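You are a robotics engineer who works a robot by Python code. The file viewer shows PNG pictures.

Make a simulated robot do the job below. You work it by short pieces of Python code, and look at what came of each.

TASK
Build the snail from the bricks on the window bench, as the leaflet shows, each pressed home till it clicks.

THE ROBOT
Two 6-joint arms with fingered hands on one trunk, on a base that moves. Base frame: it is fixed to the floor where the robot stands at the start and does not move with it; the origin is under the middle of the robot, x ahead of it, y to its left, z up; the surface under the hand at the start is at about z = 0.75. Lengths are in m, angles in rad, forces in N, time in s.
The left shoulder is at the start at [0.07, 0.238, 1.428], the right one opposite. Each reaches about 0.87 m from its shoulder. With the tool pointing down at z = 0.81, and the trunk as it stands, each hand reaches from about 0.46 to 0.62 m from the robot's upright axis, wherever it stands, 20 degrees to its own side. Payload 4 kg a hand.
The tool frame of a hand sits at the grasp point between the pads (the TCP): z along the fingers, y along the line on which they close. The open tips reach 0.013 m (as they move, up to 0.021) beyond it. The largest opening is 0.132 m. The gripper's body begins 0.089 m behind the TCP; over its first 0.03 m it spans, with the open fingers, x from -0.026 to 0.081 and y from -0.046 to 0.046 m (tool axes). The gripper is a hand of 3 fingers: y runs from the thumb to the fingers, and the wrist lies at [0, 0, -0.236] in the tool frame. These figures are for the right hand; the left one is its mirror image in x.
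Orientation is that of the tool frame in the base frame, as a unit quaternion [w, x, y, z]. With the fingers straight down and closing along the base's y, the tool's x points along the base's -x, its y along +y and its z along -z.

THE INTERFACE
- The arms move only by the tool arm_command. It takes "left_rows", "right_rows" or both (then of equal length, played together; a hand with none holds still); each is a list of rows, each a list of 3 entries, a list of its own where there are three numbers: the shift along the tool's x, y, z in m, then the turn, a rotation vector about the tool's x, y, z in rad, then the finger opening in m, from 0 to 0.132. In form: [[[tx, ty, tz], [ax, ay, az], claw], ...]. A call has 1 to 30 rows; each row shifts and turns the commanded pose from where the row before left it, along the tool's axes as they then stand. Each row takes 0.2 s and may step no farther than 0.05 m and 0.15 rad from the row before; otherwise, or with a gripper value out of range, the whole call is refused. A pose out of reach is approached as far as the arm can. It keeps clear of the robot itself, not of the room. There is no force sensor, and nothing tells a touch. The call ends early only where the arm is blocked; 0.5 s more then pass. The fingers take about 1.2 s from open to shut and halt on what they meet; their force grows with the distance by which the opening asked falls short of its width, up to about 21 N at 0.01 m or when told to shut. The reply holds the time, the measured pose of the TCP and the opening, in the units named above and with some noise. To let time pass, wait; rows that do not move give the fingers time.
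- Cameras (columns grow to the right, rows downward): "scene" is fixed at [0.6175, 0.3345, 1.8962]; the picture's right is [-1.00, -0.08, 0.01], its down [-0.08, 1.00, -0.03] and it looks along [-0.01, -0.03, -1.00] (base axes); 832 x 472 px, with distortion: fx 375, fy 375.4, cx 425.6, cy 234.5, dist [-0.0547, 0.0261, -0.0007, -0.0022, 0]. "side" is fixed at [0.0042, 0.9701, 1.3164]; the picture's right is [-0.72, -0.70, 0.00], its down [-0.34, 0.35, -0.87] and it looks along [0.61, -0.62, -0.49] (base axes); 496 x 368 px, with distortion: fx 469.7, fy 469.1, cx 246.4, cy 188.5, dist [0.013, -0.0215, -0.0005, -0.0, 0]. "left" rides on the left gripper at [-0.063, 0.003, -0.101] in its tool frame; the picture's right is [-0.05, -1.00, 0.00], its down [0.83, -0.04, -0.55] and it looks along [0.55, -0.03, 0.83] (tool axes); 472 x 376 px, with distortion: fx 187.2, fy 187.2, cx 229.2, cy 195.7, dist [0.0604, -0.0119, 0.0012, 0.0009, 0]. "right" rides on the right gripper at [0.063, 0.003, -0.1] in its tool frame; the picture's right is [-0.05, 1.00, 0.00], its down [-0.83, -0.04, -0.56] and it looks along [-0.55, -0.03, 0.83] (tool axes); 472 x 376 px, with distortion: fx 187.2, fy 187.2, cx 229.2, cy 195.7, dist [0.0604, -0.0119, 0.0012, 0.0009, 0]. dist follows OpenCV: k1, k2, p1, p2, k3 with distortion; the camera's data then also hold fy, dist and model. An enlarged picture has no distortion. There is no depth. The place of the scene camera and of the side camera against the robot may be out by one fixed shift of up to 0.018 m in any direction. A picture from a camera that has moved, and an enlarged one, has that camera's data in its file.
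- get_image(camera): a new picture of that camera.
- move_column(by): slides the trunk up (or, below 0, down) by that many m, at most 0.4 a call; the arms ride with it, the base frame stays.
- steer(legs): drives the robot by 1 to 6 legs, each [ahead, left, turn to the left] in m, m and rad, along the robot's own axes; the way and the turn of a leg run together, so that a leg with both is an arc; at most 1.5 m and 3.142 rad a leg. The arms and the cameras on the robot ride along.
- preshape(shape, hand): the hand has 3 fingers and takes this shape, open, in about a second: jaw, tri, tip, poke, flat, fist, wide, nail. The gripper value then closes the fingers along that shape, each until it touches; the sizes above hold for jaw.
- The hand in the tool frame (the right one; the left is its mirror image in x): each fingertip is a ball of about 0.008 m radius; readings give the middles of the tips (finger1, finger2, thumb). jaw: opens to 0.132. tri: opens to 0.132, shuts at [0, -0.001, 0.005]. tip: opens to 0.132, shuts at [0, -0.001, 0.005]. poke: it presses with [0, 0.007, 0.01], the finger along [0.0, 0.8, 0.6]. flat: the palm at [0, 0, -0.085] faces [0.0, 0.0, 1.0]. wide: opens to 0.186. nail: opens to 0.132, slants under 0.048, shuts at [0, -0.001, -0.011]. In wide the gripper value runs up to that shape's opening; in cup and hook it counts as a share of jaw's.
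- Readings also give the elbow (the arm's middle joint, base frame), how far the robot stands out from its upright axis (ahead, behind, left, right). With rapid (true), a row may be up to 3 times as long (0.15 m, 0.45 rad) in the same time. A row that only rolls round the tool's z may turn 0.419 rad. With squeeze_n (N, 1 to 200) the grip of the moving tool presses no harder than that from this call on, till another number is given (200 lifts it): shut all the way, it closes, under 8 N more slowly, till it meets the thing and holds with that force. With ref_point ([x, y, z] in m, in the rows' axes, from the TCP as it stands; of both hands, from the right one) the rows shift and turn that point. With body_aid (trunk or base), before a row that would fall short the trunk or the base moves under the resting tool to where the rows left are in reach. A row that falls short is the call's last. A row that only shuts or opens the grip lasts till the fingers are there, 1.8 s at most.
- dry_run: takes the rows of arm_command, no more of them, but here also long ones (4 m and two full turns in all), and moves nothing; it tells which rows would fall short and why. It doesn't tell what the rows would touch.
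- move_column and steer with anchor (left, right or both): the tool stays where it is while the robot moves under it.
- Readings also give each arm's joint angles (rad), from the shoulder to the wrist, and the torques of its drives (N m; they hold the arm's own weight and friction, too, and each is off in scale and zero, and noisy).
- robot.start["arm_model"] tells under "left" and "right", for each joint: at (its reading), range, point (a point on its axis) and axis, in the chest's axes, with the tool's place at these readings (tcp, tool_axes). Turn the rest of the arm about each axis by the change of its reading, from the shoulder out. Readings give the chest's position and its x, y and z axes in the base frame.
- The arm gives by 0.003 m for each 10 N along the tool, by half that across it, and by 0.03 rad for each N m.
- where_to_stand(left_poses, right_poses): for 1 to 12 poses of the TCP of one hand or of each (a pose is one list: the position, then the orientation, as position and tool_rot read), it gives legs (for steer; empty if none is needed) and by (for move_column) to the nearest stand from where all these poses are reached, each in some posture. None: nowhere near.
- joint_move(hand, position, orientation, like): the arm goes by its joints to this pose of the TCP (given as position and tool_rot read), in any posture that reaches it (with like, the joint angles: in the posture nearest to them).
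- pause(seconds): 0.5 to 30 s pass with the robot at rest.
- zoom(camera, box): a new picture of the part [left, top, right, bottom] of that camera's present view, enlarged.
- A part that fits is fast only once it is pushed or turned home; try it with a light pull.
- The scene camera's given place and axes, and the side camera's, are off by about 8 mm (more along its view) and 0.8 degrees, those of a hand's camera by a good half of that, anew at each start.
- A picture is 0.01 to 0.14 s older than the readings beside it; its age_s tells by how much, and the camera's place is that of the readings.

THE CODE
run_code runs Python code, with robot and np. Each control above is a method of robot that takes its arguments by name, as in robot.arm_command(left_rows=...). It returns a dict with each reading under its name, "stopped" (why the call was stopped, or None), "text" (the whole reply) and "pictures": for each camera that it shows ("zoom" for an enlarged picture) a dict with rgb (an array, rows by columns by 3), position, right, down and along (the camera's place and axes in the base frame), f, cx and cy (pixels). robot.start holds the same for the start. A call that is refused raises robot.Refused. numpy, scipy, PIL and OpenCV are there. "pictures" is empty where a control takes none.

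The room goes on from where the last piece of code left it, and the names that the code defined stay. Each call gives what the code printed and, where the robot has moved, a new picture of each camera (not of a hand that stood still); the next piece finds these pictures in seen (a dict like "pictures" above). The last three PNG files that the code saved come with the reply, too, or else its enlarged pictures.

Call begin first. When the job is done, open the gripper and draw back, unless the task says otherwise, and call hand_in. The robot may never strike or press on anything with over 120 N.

Request:
begin()

```text
The code runs in /workdir/runs/start0.
time: 0.0
left_position: [0.3905, 0.4387, 1.0317]
left_tool_rot: [-0.001, -0.001, 1.0, -0.001]
left_grip_width: 0.1323
left_shape: jaw
left_fingertips: [[-0.0118, 0.0736, 0.0043], [0.0123, 0.0746, 0.0053], [-0.0002, -0.0751, 0.0036]]
left_joint angles: [-0.124, 1.04, 0.0, 1.951, 1.031, -1.641, 1.897]
left_joint torques: [5.39, 10.73, -0.18, 1.92, 0.02, -0.03, 0.02]
left_elbow: [0.0791, 0.5149, 1.2638]
right_position: [0.6171, -0.0745, 0.9942]
right_tool_rot: [0.0, 0.0, 1.0, -0.001]
right_grip_width: 0.132
right_shape: jaw
right_fingertips: [[0.0125, 0.0738, 0.0056], [-0.012, 0.0735, 0.0051], [-0.0005, -0.0748, 0.0037]]
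right_joint angles: [0.766, -0.304, 0.0, 0.892, -0.218, -1.677, -1.381]
right_joint torques: [16.66, -2.47, -0.87, 6.51, -0.03, -0.02, 0.08]
right_elbow: [0.305, -0.1409, 1.2298]
trunk travel left (down, up): [-0.874, 0.066]
robot x, y, heading: [-0.003, -0.0009, -0.003]
stands out: [0.66, 0.235, 0.592, 0.304]
chest position: [0.0036, 0.0025, 1.4274]
chest axes: [[1.0, 0.0, -0.0025], [0.0, 1.0, -0.0014], [0.0025, 0.0014, 1.0]]
at 0 s; pictures: scene, right, left, side
```

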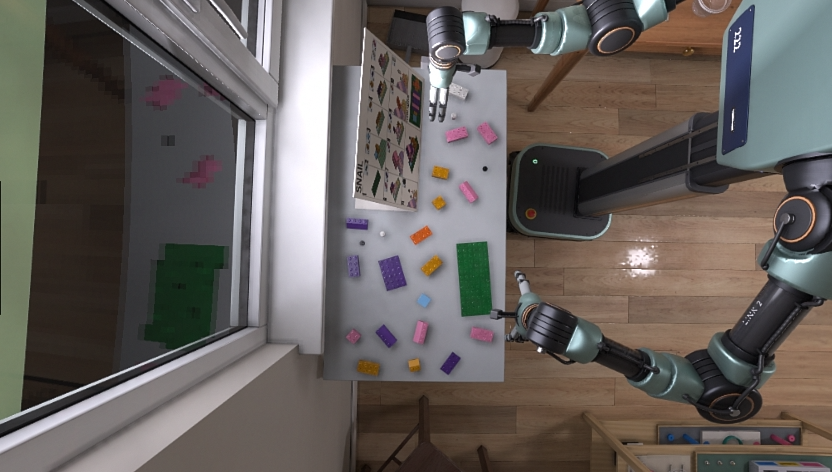

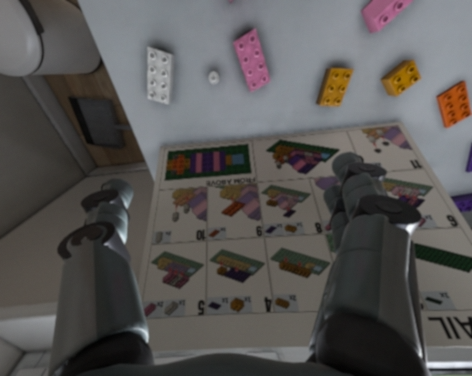

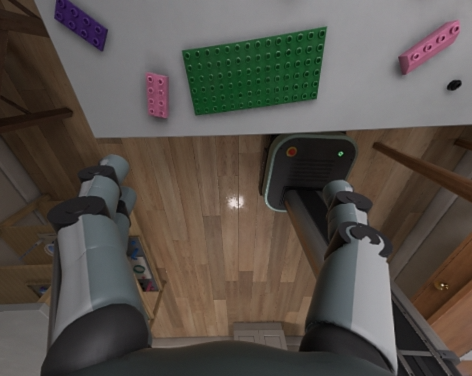

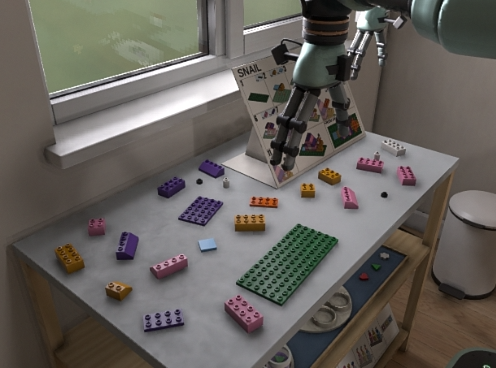

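```python
from PIL import Image
import cv2, json
print(robot.start.keys())
print({k:(v if k!='rgb' else v.shape) for k,v in robot.start['pictures']['right'].items()})
print(robot.start['arm_model'])
r=robot.zoom(camera='right',box=[130,120,472,376])
print(r['text'])
print({k:(v if k!='rgb' else v.shape) for k,v in r['pictures']['zoom'].items()})
Image.fromarray(r['pictures']['zoom']['rgb']).rotate(180).save('a.png')
r=robot.zoom(camera='scene',box=[320,20,520,220])
Image.fromarray(r['pictures']['zoom']['rgb']).rotate(-90,expand=True).save('b.png')
r=robot.zoom(camera='scene',box=[320,195,520,395])
Image.fromarray(r['pictures']['zoom']['rgb']).rotate(-90,expand=True).save('c.png')
```

```text
dict_keys(['stopped', 'text', 'time', 'left_position', 'left_tool_rot', 'left_grip_width', 'left_shape', 'left_fingertips', 'left_joint angles', 'left_joint torques', 'left_elbow', 'right_position', 'right_tool_rot', 'right_grip_width', 'right_shape', 'right_fingertips', 'right_joint angles', 'right_joint torques', 'right_elbow', 'trunk travel left (down, up)', 'robot x, y, heading', 'stands out', 'chest position', 'chest axes', 'pictures', 'arm_model'])
{'position': array([ 0.5535, -0.0698,  1.0941]), 'right': array([ 0.0522,  0.9986, -0.001 ]), 'down': array([ 0.8309, -0.0429,  0.5549]), 'along': array([ 0.5541, -0.0298, -0.832 ]), 'f': 187.2, 'cx': 229.2, 'cy': 195.7, 'fy': 187.2, 'dist': array([ 0.0604, -0.0119,  0.0012,  0.0009,  0.    ]), 'model': 'radial', 'age_s': 0.043, 'rgb': (376, 472, 3)}
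{'left': {'at': [-0.12374, 1.04039, 0.0, 1.95075, 1.03097, -1.64148, 1.89717], 'range': [[-1.15192, 2.96706], [-0.40143, 2.56563], [0.0, 0.0], [0.03491, 2.51327], [-2.86234, 2.86234], [-2.00713, 2.00713], [-3.00197, 3.00197]], 'point': [[0.0664, 0.1658, 0.0008], [0.0664, 0.2356, 0.0009], [0.0605, 0.3186, -0.0472], [0.0765, 0.5124, -0.1632], [0.1812, 0.504, -0.1711], [0.3838, 0.4354, -0.1553], [0.384, 0.4355, -0.2103]], 'axis': [[0.0, -1.0, -0.0014], [0.9927, 0.0002, -0.1209], [0.0, 0.0, 0.0], [-0.1043, -0.5046, -0.857], [-0.9445, 0.3201, -0.0735], [-0.3207, -0.9472, -0.003], [-0.0038, -0.0018, 1.0]], 'slides': [False, False, False, False, False, False, False], 'tcp': [0.3847, 0.4358, -0.3916], 'tool_axes': [[-1.0, 0.0001, -0.0038], [0.0001, 1.0, 0.0018], [0.0038, 0.0018, -1.0]]}, 'right': {'at': [0.76585, -0.30316, 0.0, 0.89186, -0.21782, -1.67709, -1.38056], 'range': [[-1.15192, 2.96706], [-0.40143, 2.56563], [0.0, 0.0], [0.03491, 2.51327], [-2.86234, 2.86234], [-2.00713, 2.00713], [-3.00197, 3.00197]], 'point': [[0.0664, -0.1699, 0.0004], [0.0664, -0.2397, 0.0003], [0.1302, -0.2109, -0.0657], [0.3005, -0.1437, -0.1988], [0.401, -0.1178, -0.2167], [0.6104, -0.0776, -0.193], [0.6106, -0.0775, -0.248]], 'axis': [[0.0, -1.0, -0.0014], [-0.719, 0.001, -0.695], [0.0, 0.0, 0.0], [0.2075, -0.9541, -0.2161], [0.9761, 0.1873, 0.1102], [0.1886, -0.982, -0.0014], [0.0038, 0.0021, -1.0]], 'slides': [False, False, False, False, False, False, False], 'tcp': [0.6113, -0.0771, -0.4294], 'tool_axes': [[-1.0, 0.0005, -0.0038], [0.0005, 1.0, 0.0021], [0.0038, 0.0021, -1.0]]}}
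1.45 times; it has an f, cx and cy of its own
{'position': array([ 0.5535, -0.0698,  1.0941]), 'right': array([ 0.0522,  0.9986, -0.001 ]), 'down': array([ 0.8309, -0.0429,  0.5549]), 'along': array([ 0.5541, -0.0298, -0.832 ]), 'f': 272.2, 'cx': 141.5, 'cy': 117.6, 'age_s': 0.043, 'rgb': (376, 472, 3)}
at 0 s; pictures: a.png, b.png, c.png
```

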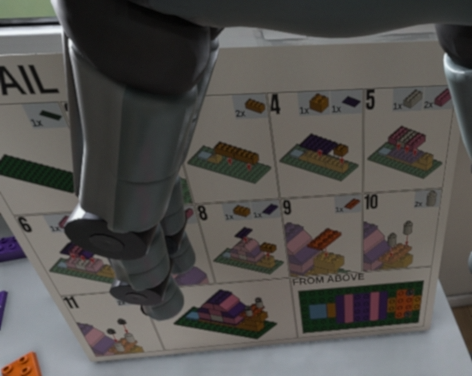

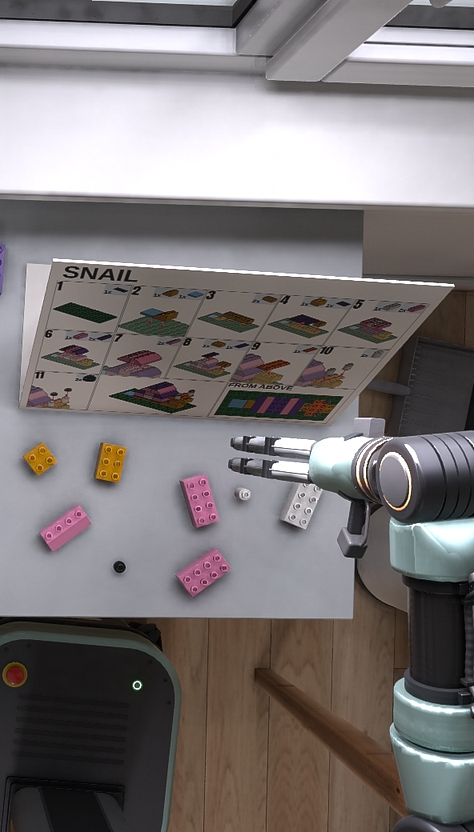

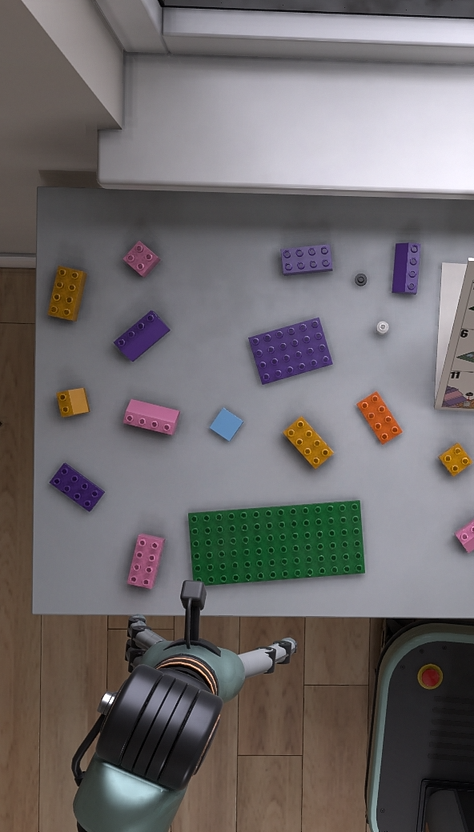

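```python
from scipy.spatial.transform import Rotation as Rot
import time, os, pickle
np.set_printoptions(precision=4,suppress=True,linewidth=150)
S={}
def upd(r):
    for k,v in r.items():
        if k not in('pictures','text'): S[k]=v
    return r
upd(robot.start)
def q2R(q): return Rot.from_quat([q[1],q[2],q[3],q[0]]).as_matrix()
def R2q(R):
    q=Rot.from_matrix(R).as_quat(); return [float(q[3]),float(q[0]),float(q[1]),float(q[2])]
def pose(h): return np.array(S[h+'_position']),q2R(S[h+'_tool_rot'])
def Rz(a): return Rot.from_rotvec([0,0,a]).as_matrix()
def Ry(a): return Rot.from_rotvec([0,a,0]).as_matrix()
def Rx(a): return Rot.from_rotvec([a,0,0]).as_matrix()
R0=np.diag([-1.,1,-1])
def Rdown(yaw): return Rz(yaw)@R0
def zoom(cam,box):
    r=robot.zoom(camera=cam,box=[float(b) for b in box]); return r['pictures']['zoom']
def save(img,name,rot=0,scale=1):
    im=Image.fromarray(img)
    if rot: im=im.rotate(rot,expand=True)
    if scale!=1: im=im.resize((int(im.width*scale),int(im.height*scale)),Image.LANCZOS)
    im.save(name)
def ray(p,uv):
    uv=np.atleast_2d(np.array(uv,float))
    f=p['f']; fy=p.get('fy',f)
    if 'dist' in p:
        K=np.array([[f,0,p['cx']],[0,fy,p['cy']],[0,0,1]])
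        n=cv2.undistortPoints(uv.reshape(-1,1,2),K,np.array(p['dist'],float)).reshape(-1,2)
    else:
        n=np.c_[(uv[:,0]-p['cx'])/f,(uv[:,1]-p['cy'])/fy]
    return n[:,:1]*p['right']+n[:,1:]*p['down']+p['along']
def onz(p,uv,z):
    d=ray(p,uv); t=(z-p['position'][2])/d[:,2]
    return p['position']+d*t[:,None]
def proj(p,P):
    P=np.atleast_2d(np.array(P,float))-p['position']
    c=np.c_[P@p['right'],P@p['down'],P@p['along']]
    f=p['f']; fy=p.get('fy',f)
    if 'dist' in p:
        K=np.array([[f,0,p['cx']],[0,fy,p['cy']],[0,0,1]])
        return cv2.projectPoints(c,np.zeros(3),np.zeros(3),K,np.array(p['dist'],float))[0].reshape(-1,2)
    return np.c_[c[:,0]/c[:,2]*f+p['cx'],c[:,1]/c[:,2]*fy+p['cy']]
sc=robot.start['pictures']['scene']
print(onz(sc,[[355,200],[416,210],[421,70],[364,28],[507,70],[504,381],[324,380],[458,243],[492,314]],0.75))
ims=[]
for box in ([160,255,240,320],[210,250,290,315],[265,245,345,310]):
    z=zoom('right',box); ims.append(z['rgb'][::-1,::-1])
save(np.hstack(ims[::-1]),'a.png')
```

```text
[[ 0.8325  0.2084  0.75  ]
 [ 0.6437  0.224   0.75  ]
 [ 0.6633 -0.2154  0.75  ]
 [ 0.853  -0.3366  0.75  ]
 [ 0.3935 -0.24    0.75  ]
 [ 0.333   0.7242  0.75  ]
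 [ 0.8808  0.7624  0.75  ]
 [ 0.5075  0.3144  0.75  ]
 [ 0.3864  0.5225  0.75  ]]
at 0 s; pictures: a.png
```

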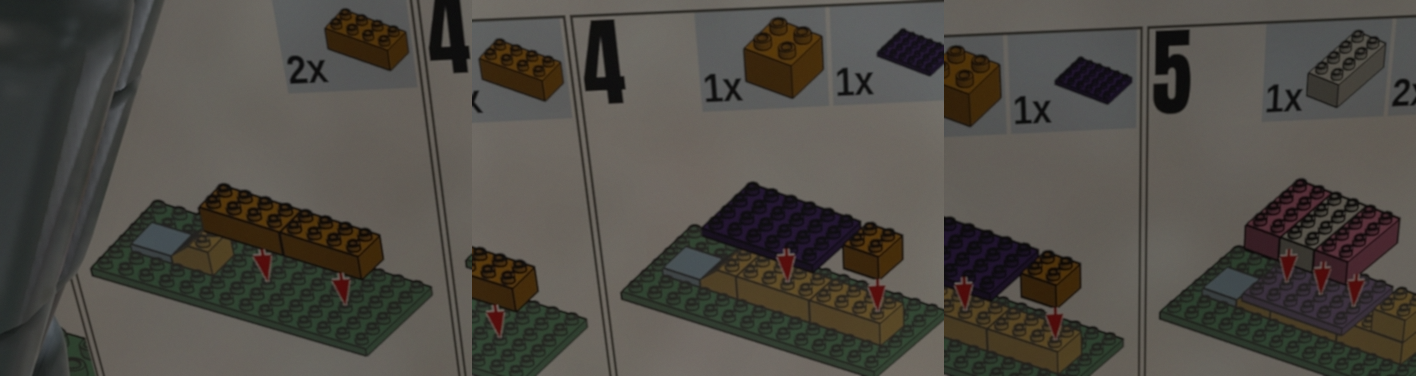

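```python
C={h:pose(h) for h in('left','right')}
G={'left':0.132,'right':0.132}
def mkrows(p0,Ra,p1,Rb,g0,g1,step=0.04,astep=0.13,n=None):
    d=p1-p0; rv=Rot.from_matrix(Ra.T@Rb).as_rotvec()
    N=max(1,int(np.ceil(np.linalg.norm(d)/step-1e-9)),int(np.ceil(np.linalg.norm(rv)/astep-1e-9)))
    if n: N=max(N,n)
    rows=[];Rc=Ra.copy()
    for i in range(N):
        rows.append([(Rc.T@d/N).tolist(),(rv/N).tolist(),float(g1)])
        Rc=Rc@Rot.from_rotvec(rv/N).as_matrix()
    return rows
def move(h,p=None,R=None,g=None,step=0.04,astep=0.13,n=None,quiet=False,**kw):
    p0,Ra=C[h]
    p=p0.copy() if p is None else np.array(p,float); R=Ra if R is None else R
    g=G[h] if g is None else g
    rows=mkrows(p0,Ra,p,R,G[h],g,step,astep,n)
    r=None
    for i in range(0,len(rows),30):
        r=upd(robot.arm_command(**{h+'_rows':rows[i:i+30]},**kw))
        if r['stopped']: break
    G[h]=g
    pm,Rm=pose(h)
    if r['stopped']:
        print('STOPPED',r['stopped']); C[h]=(pm,Rm)
    else: C[h]=(p,R)
    if not quiet: print(h,'at',pm,'err mm',np.round((pm-p)*1000,1),'rot err',np.round(Rot.from_matrix(Rm@R.T).as_rotvec(),3),'grip',S[h+'_grip_width'],'t',S['time'])
    return r
def enh(img,g=1.6):
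    return np.clip(img.astype(float)*g,0,255).astype(np.uint8)
def panel(cam,box,g=1.7): return enh(zoom(cam,box)['rgb'][::-1,::-1],g)
a=panel('right',[135,255,215,319]); b=panel('right',[145,183,215,239]); c=panel('right',[200,183,270,239])
d=panel('right',[158,130,258,200]); e=panel('right',[255,125,345,185]); f=panel('right',[250,180,320,236])
save(np.vstack([np.hstack([a,f,c]),np.hstack([b,e,d])]),'a.png')
r=move('right',[0.60,0.05,1.0],R0)
print(r['text'])
```

```text
right at [ 0.6149 -0.0761  0.9958] err mm [  14.9 -126.1   -4.2] rot err [-0.004  0.     0.   ] grip 0.132 t 1.1
time: 1.1
left_position: [0.3891, 0.4398, 1.0322]
left_tool_rot: [-0.001, -0.001, 1.0, -0.001]
left_grip_width: 0.1323
left_shape: jaw
left_fingertips: [[-0.0118, 0.0736, 0.0043], [0.0123, 0.0746, 0.0053], [-0.0002, -0.0751, 0.0036]]
left_joint angles: [-0.124, 1.04, 0.0, 1.951, 1.031, -1.641, 1.897]
left_joint torques: [5.63, 10.5, -0.3, 1.75, 0.01, -0.06, -0.03]
left_elbow: [0.0801, 0.5135, 1.2629]
right_position: [0.6149, -0.0761, 0.9958]
right_tool_rot: [0.0, 0.0, 1.0, -0.002]
right_grip_width: 0.132
right_shape: jaw
right_fingertips: [[0.0125, 0.0738, 0.0056], [-0.012, 0.0735, 0.0051], [-0.0005, -0.0748, 0.0037]]
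right_joint angles: [0.761, -0.304, 0.0, 0.904, -0.22, -1.684, -1.384]
right_joint torques: [15.95, -2.66, -1.0, 6.69, -0.05, -0.16, 0.05]
right_elbow: [0.3055, -0.1406, 1.2297]
right hand out of reach, approached as far as the arm can: row 1 (row 1: the arm would meet the robot's body; short by 0.031 m and 0.0 rad)
right joints allow a turn about the tool's z of: [4.363, -1.571]
trunk travel left (down, up): [-0.874, 0.066]
robot x, y, heading: [-0.003, -0.0009, -0.003]
stands out: [0.659, 0.235, 0.592, 0.304]
chest position: [0.0035, 0.0024, 1.4274]
chest axes: [[1.0, 0.0, -0.0024], [0.0, 1.0, -0.0014], [0.0024, 0.0014, 1.0]]
at 1 s; pictures: scene, side, a.png
```

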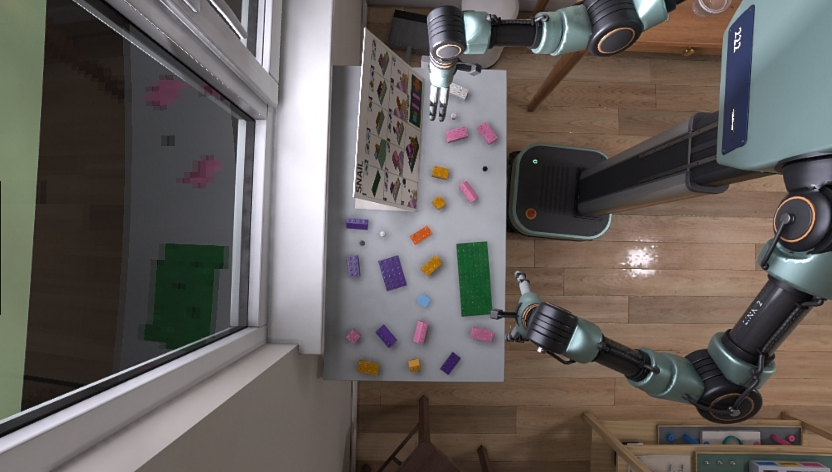

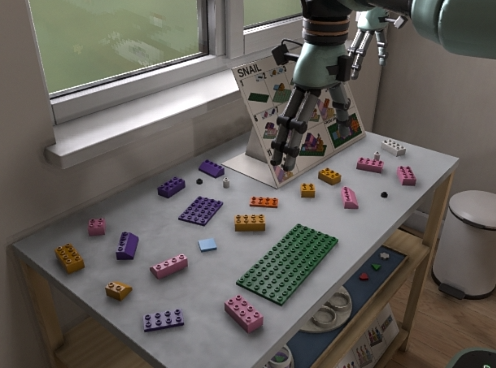

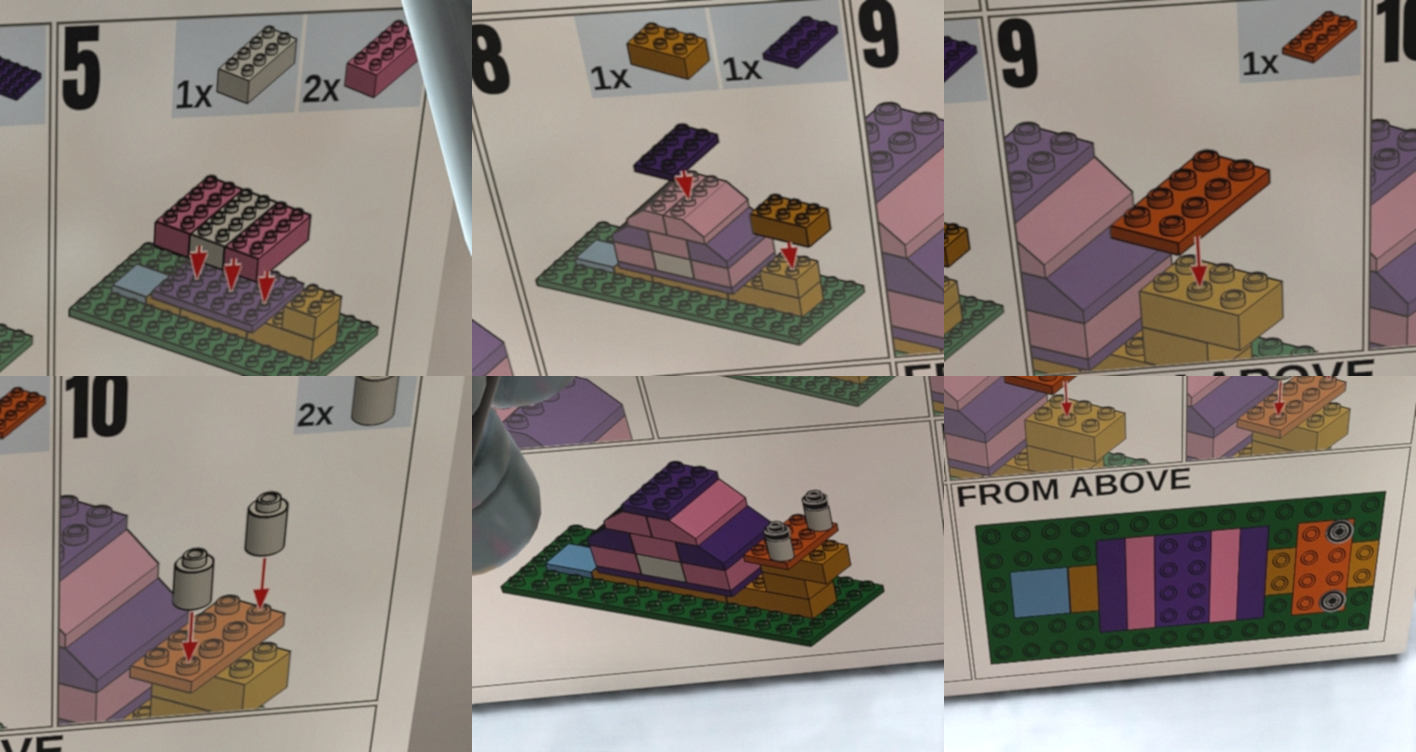

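```python
def move(h,p=None,R=None,g=None,step=0.04,astep=0.13,n=None,quiet=False,**kw):
    p0,Ra=C[h]
    p=p0.copy() if p is None else np.array(p,float); R=Ra if R is None else R
    g=G[h] if g is None else g
    rows=mkrows(p0,Ra,p,R,G[h],g,step,astep,n)
    r=None;bad=False
    for i in range(0,len(rows),30):
        r=upd(robot.arm_command(**{h+'_rows':rows[i:i+30]},**kw))
        msg=[l for l in r['text'].split('\n') if 'out of reach' in l or 'blocked' in l or 'short' in l]
        if r['stopped'] or msg:
            bad=True; print('!!',r['stopped'],msg); break
    G[h]=g
    pm,Rm=pose(h)
    C[h]=(pm,Rm) if bad else (p,R)
    r['bad']=bad
    if not quiet: print(h,'at',pm,'err mm',np.round((pm-p)*1000,1),'rot err',np.round(Rot.from_matrix(Rm@R.T).as_rotvec(),3),'grip',S[h+'_grip_width'],'t',S['time'])
    return r
C['right']=pose('right')
r=move('right',[0.58,-0.085,1.02],Rdown(0.65))
print(r['text'])
```

```text
!! None ["right hand out of reach, approached as far as the arm can: row 1 (row 1: the arm would meet the robot's body; short by 0.005 m and 0.07 rad)"]
right at [ 0.6118 -0.0759  0.9983] err mm [ 31.8   9.1 -21.7] rot err [-0.003  0.001 -0.616] grip 0.132 t 1.7
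time: 1.7
left_position: [0.3891, 0.4397, 1.0322]
left_tool_rot: [-0.001, -0.001, 1.0, -0.001]
left_grip_width: 0.1323
left_shape: jaw
left_fingertips: [[-0.0118, 0.0736, 0.0043], [0.0123, 0.0746, 0.0053], [-0.0002, -0.0751, 0.0036]]
left_joint angles: [-0.124, 1.04, 0.0, 1.951, 1.031, -1.641, 1.897]
left_joint torques: [5.36, 10.98, -0.11, 1.96, -0.03, -0.06, -0.01]
left_elbow: [0.0807, 0.5137, 1.2645]
right_position: [0.6118, -0.0759, 0.9983]
right_tool_rot: [-0.001, -0.017, 1.0, -0.001]
right_grip_width: 0.132
right_shape: jaw
right_fingertips: [[0.0125, 0.0738, 0.0056], [-0.012, 0.0735, 0.0051], [-0.0005, -0.0748, 0.0037]]
right_joint angles: [0.747, -0.305, 0.0, 0.932, -0.225, -1.7, -1.424]
right_joint torques: [16.27, -3.15, -1.16, 6.61, -0.1, -0.14, 0.06]
right_elbow: [0.2961, -0.1389, 1.2239]
right hand out of reach, approached as far as the arm can: row 1 (row 1: the arm would meet the robot's body; short by 0.005 m and 0.07 rad)
right joints allow a turn about the tool's z of: [4.363, -1.571]
trunk travel left (down, up): [-0.874, 0.066]
robot x, y, heading: [-0.003, -0.0009, -0.003]
stands out: [0.656, 0.235, 0.592, 0.304]
chest position: [0.0033, 0.0025, 1.4274]
chest axes: [[1.0, 0.0, -0.0023], [0.0, 1.0, -0.0014], [0.0023, 0.0014, 1.0]]
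at 2 s; pictures: scene, right, side
```

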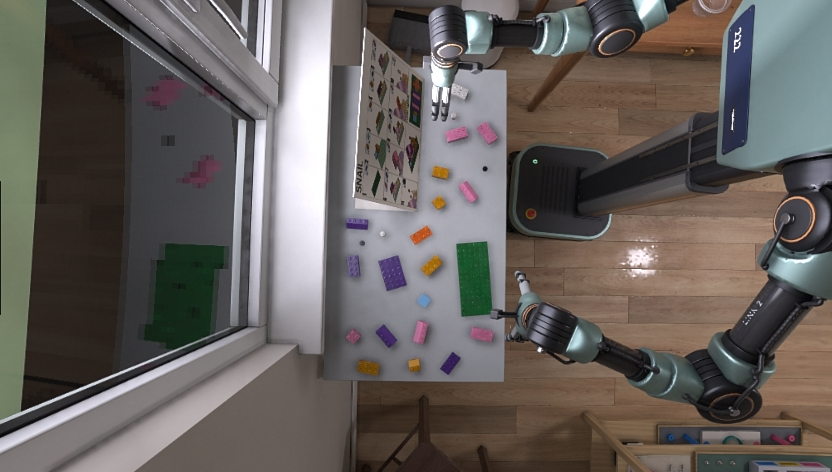

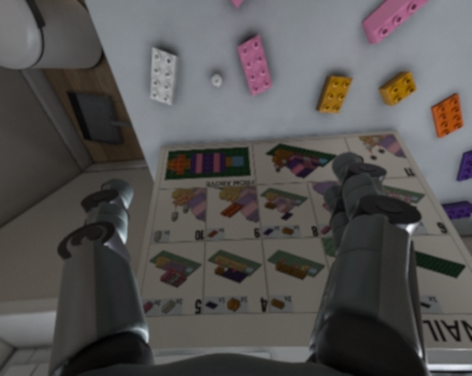

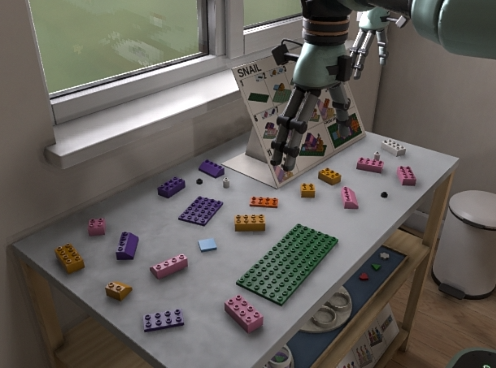

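```python
r=move('right',[0.61,-0.105,1.0])
r=move('right',[0.61,-0.105,1.0],Rdown(0.75))
```

```text
right at [ 0.6105 -0.1041  0.9998] err mm [ 0.5  0.9 -0.2] rot err [0.002 0.    0.008] grip 0.132 t 2.4
right at [ 0.6108 -0.1038  1.    ] err mm [0.8 1.2 0. ] rot err [ 0.008 -0.003  0.004] grip 0.132 t 4.1
at 4 s; pictures: scene, right, side
```

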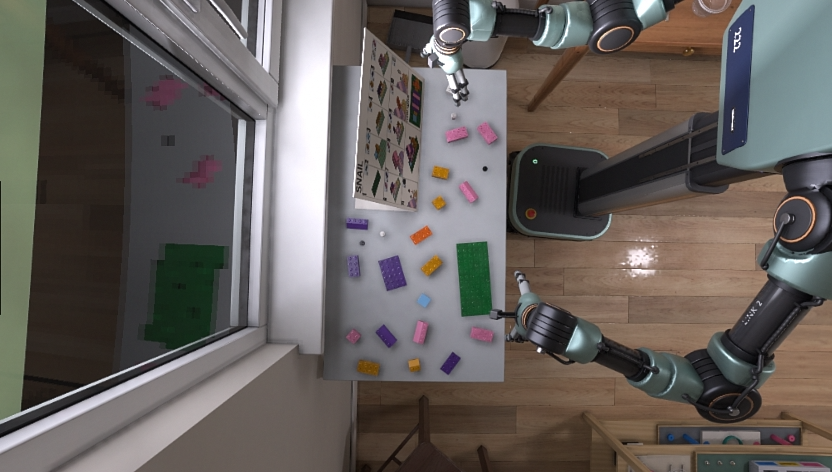

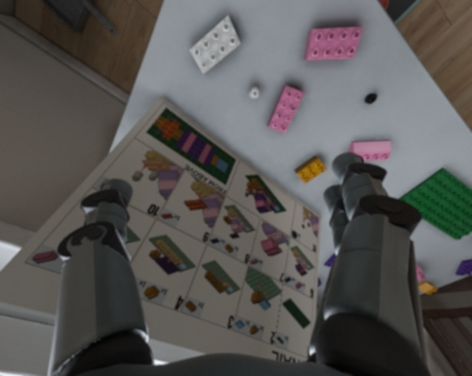

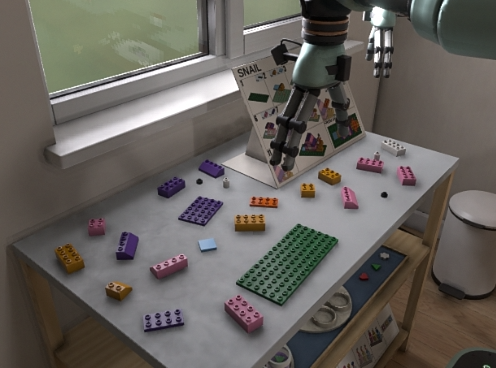

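```python
def pan(cx,cy,w=79,rot=215,g=1.8,sc=1.5):
    z=zoom('right',[cx-w/2,cy-w*0.4,cx+w/2,cy+w*0.4])['rgb']
    im=Image.fromarray(enh(z,g)); im=im.resize((int(im.width*sc),int(im.height*sc)),Image.LANCZOS)
    return np.array(im.rotate(rot,Image.BICUBIC))
save(np.hstack([pan(257,296),pan(292,315)]),'a.png')
save(np.hstack([pan(272,246),pan(303,265)]),'b.png')
save(np.hstack([pan(305,222),pan(218,283)]),'c.png')
```

```text
at 4 s; pictures: a.png, b.png, c.png
```

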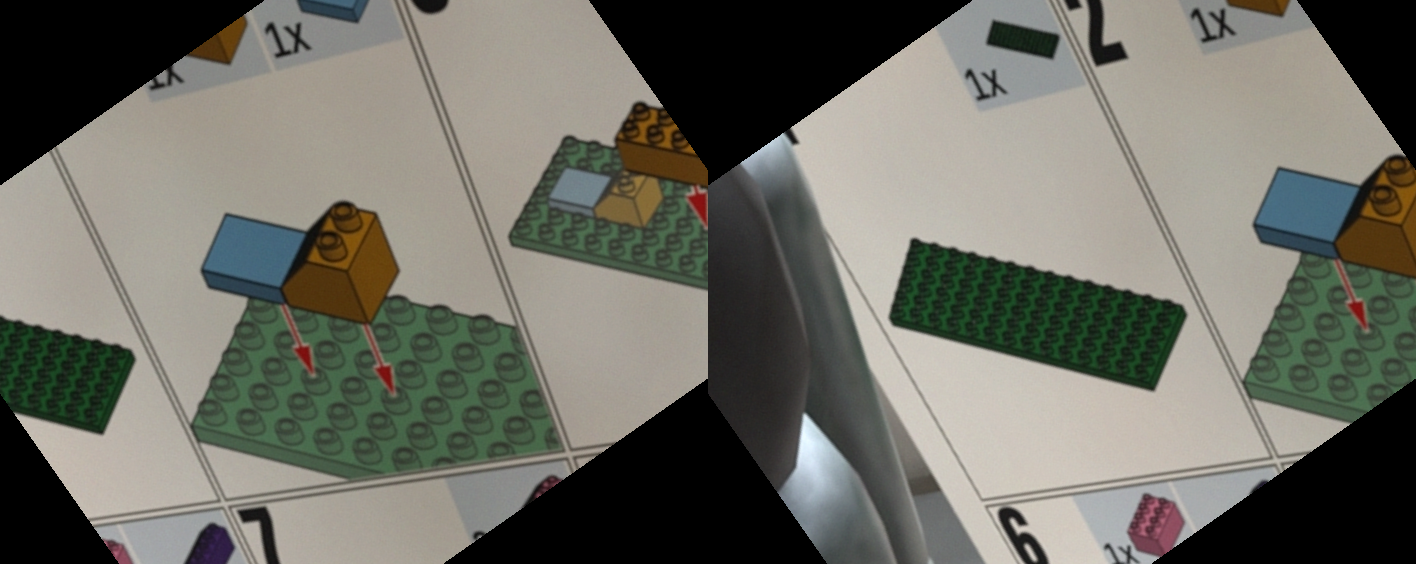

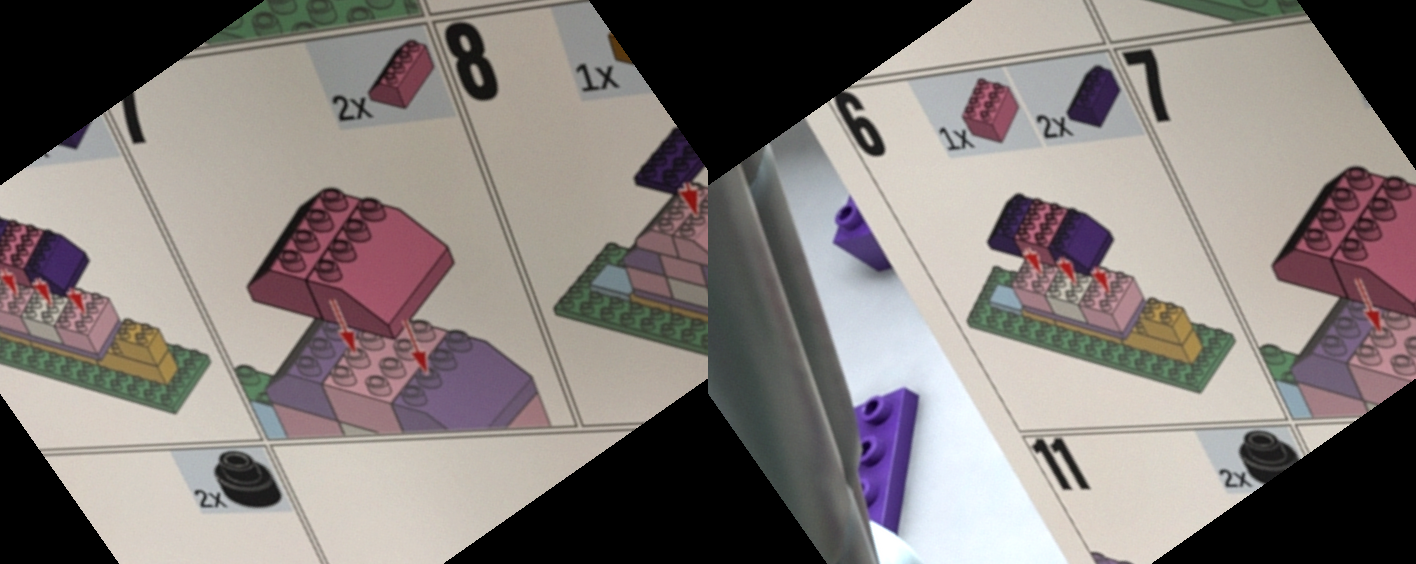

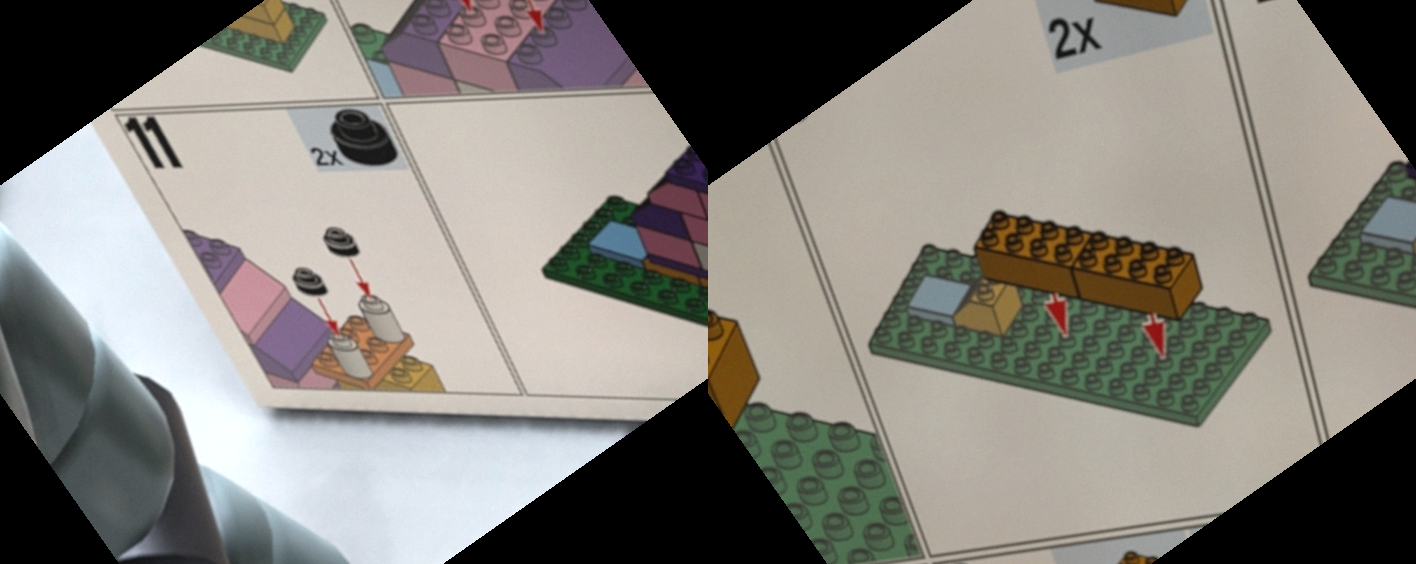

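```python
def tri(obs):
    A=np.zeros((3,3));b=np.zeros(3)
    for p,uv in obs:
        d=ray(p,uv)[0]; d/=np.linalg.norm(d); M=np.eye(3)-np.outer(d,d); A+=M; b+=M@p['position']
    return np.linalg.solve(A,b)
rp=robot.get_image(camera='right')['pictures']['right']
sd=robot.start['pictures']['side']
TR=tri([(sc,[364,28]),(rp,[0,272])]); BR=tri([(sc,[422,70]),(rp,[163,97])]); TL=tri([(sc,[354,200]),(sd,[233,67])]); BL=tri([(sc,[416,211]),(sd,[278,187])])
print(TR,BR,TL,BL)
```

```text
[ 0.8033 -0.1961  0.9927] [ 0.6561 -0.1957  0.7864] [0.7762 0.2336 1.0309] [0.6373 0.2236 0.7675]
at 4 s; pictures: none, as the robot has not moved
```

```python
def rectify(p,O,U,V,w,h,res):
    # O top-left; U right; V down
    xs,ys=np.meshgrid(np.arange(int(w/res))*res,np.arange(int(h/res))*res)
    P=O+xs.reshape(-1,1)*U+ys.reshape(-1,1)*V
    uv=proj(p,P).astype(np.float32).reshape(xs.shape+(2,))
    return cv2.remap(p['rgb'],uv[...,0],uv[...,1],cv2.INTER_CUBIC)
LU=np.array([0.055,-1,0]);LU/=np.linalg.norm(LU); LV=-np.array([0.467,0.0257,0.88]); LV/=np.linalg.norm(LV); LN=np.cross(LU,LV)
def leaf(cx,cy,w=79,W=0.12,H=0.09,res=0.00017,g=1.8):
    z=zoom('right',[cx-w/2,cy-w*0.4,cx+w/2,cy+w*0.4])
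    d=ray(rp,[cx,cy])[0]; t=(BL-rp['position'])@LN/(d@LN); c=rp['position']+t*d
    return enh(rectify(z,c-LU*W/2-LV*H/2,LU,LV,W,H,res),g)
save(leaf(191,142,w=110,W=0.2,H=0.1,res=0.00015),'a.png')
save(np.hstack([leaf(170,254),leaf(218,277)]),'b.png')
save(np.hstack([leaf(236,228),leaf(263,192,W=0.15)]),'c.png')
```

```text
at 4 s; pictures: a.png, b.png, c.png
```

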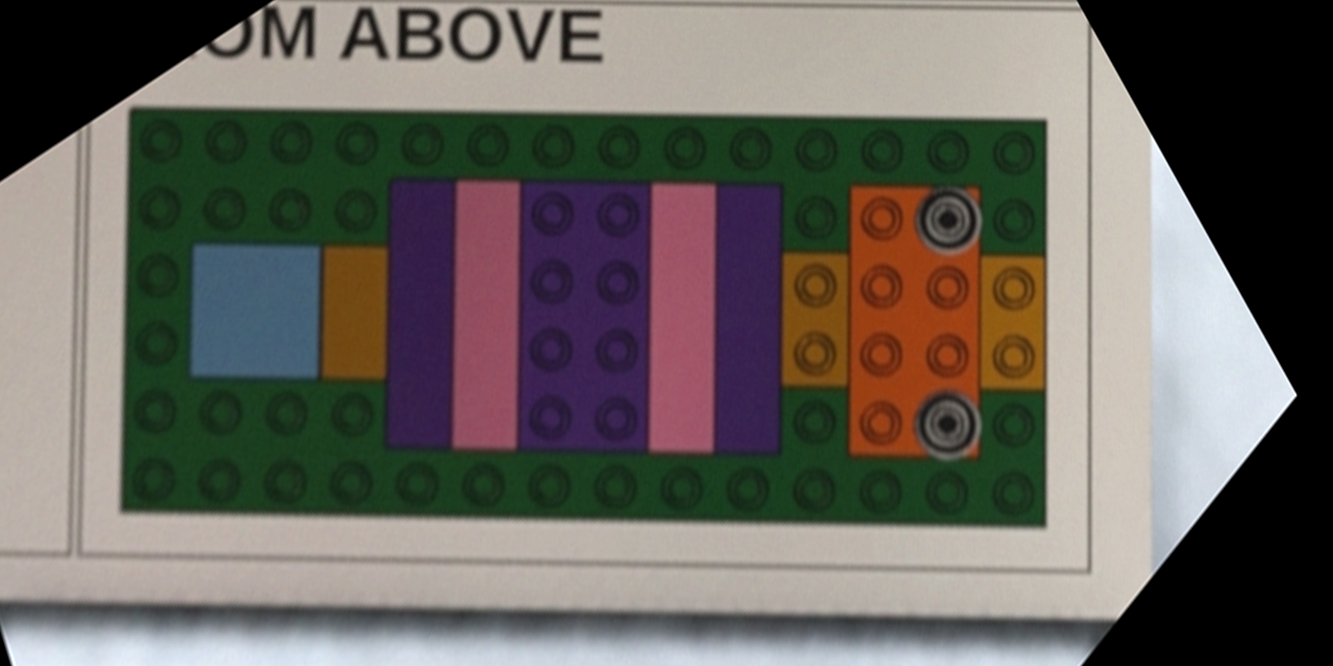

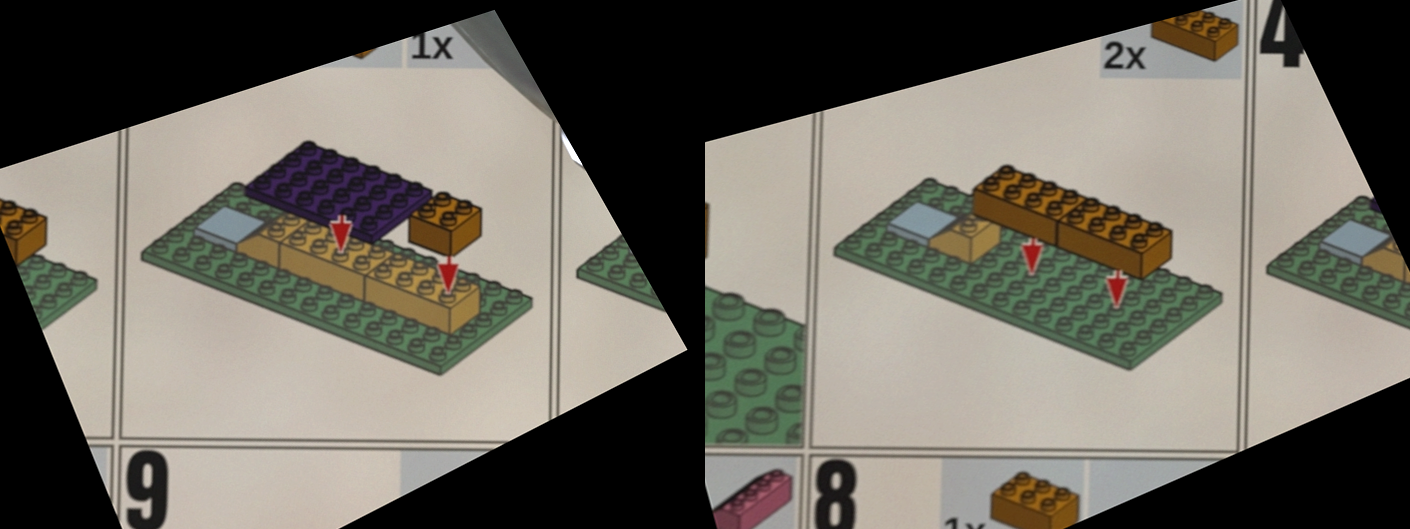

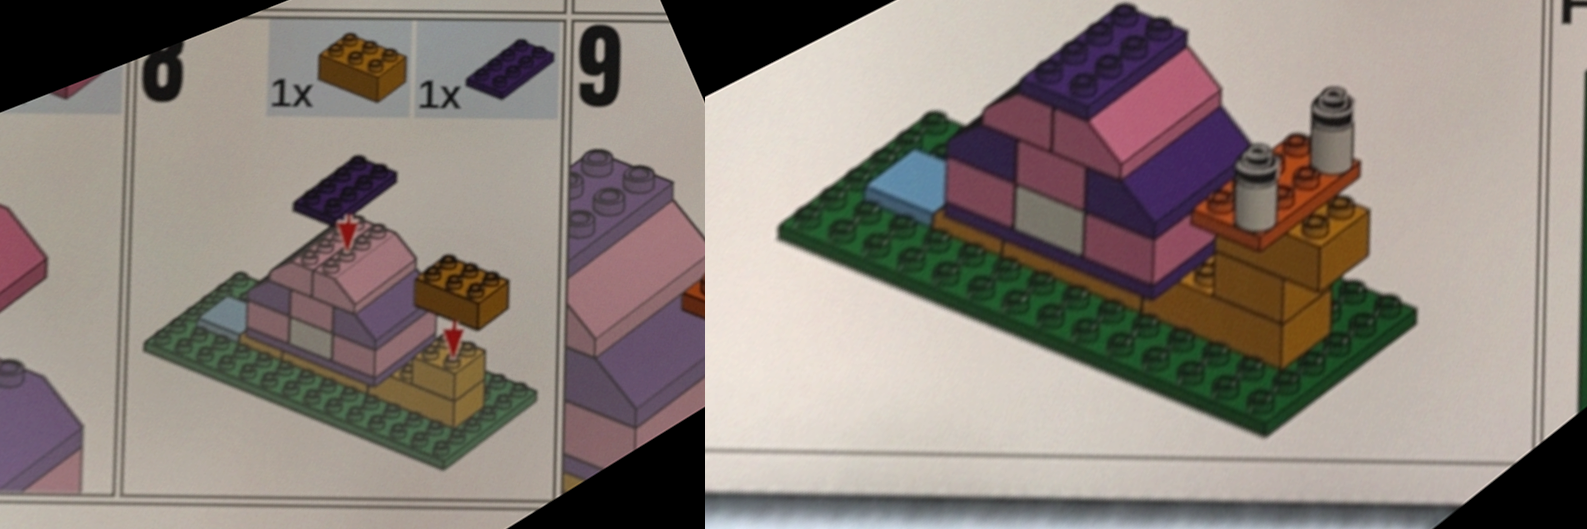

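```python
r=move('right',[0.55,-0.2,1.05],Rdown(0.0))
r=move('right',[0.40,-0.25,1.12],Rdown(0.0),g=0.03)
print(S['right_joint angles'],S['right_elbow'],S['stands out'])
zs=[zoom('scene',b) for b in ([330,295,505,394],[330,205,505,304],[400,75,540,215])]
for z,n in zip(zs,'abc'): save(z['rgb'],n+'.png',scale=1.5); print(z['f'],z['cx'],z['cy'])
```

```text
!! None ['right hand out of reach, approached as far as the arm can: row 6 (row 6: joint 5 at its end (1 is at the shoulder); short by 0.017 m and 0.087 rad)']
right at [ 0.5597 -0.1871  1.0417] err mm [ 9.7 12.9 -8.3] rot err [ 0.    -0.006  0.1  ] grip 0.132 t 5.7
!! None ['right hand out of reach, approached as far as the arm can: row 1 (row 1: joint 5 at its end (1 is at the shoulder); short by 0.036 m and 0.017 rad)']
right at [ 0.5584 -0.1874  1.0417] err mm [158.4  62.6 -78.3] rot err [ 0.    -0.006  0.102] grip 0.1077 t 6.4
[0.532, -0.129, 0.0, 1.487, -0.124, -2.012, -1.662] [0.2582, -0.1957, 1.1696] [0.596, 0.235, 0.591, 0.298]
1759.0 453.3 -284.0
1774.3 454.0 141.4
1250.1 264.9 538.5
at 8 s; pictures: scene, right, side, a.png, b.png, c.png
```

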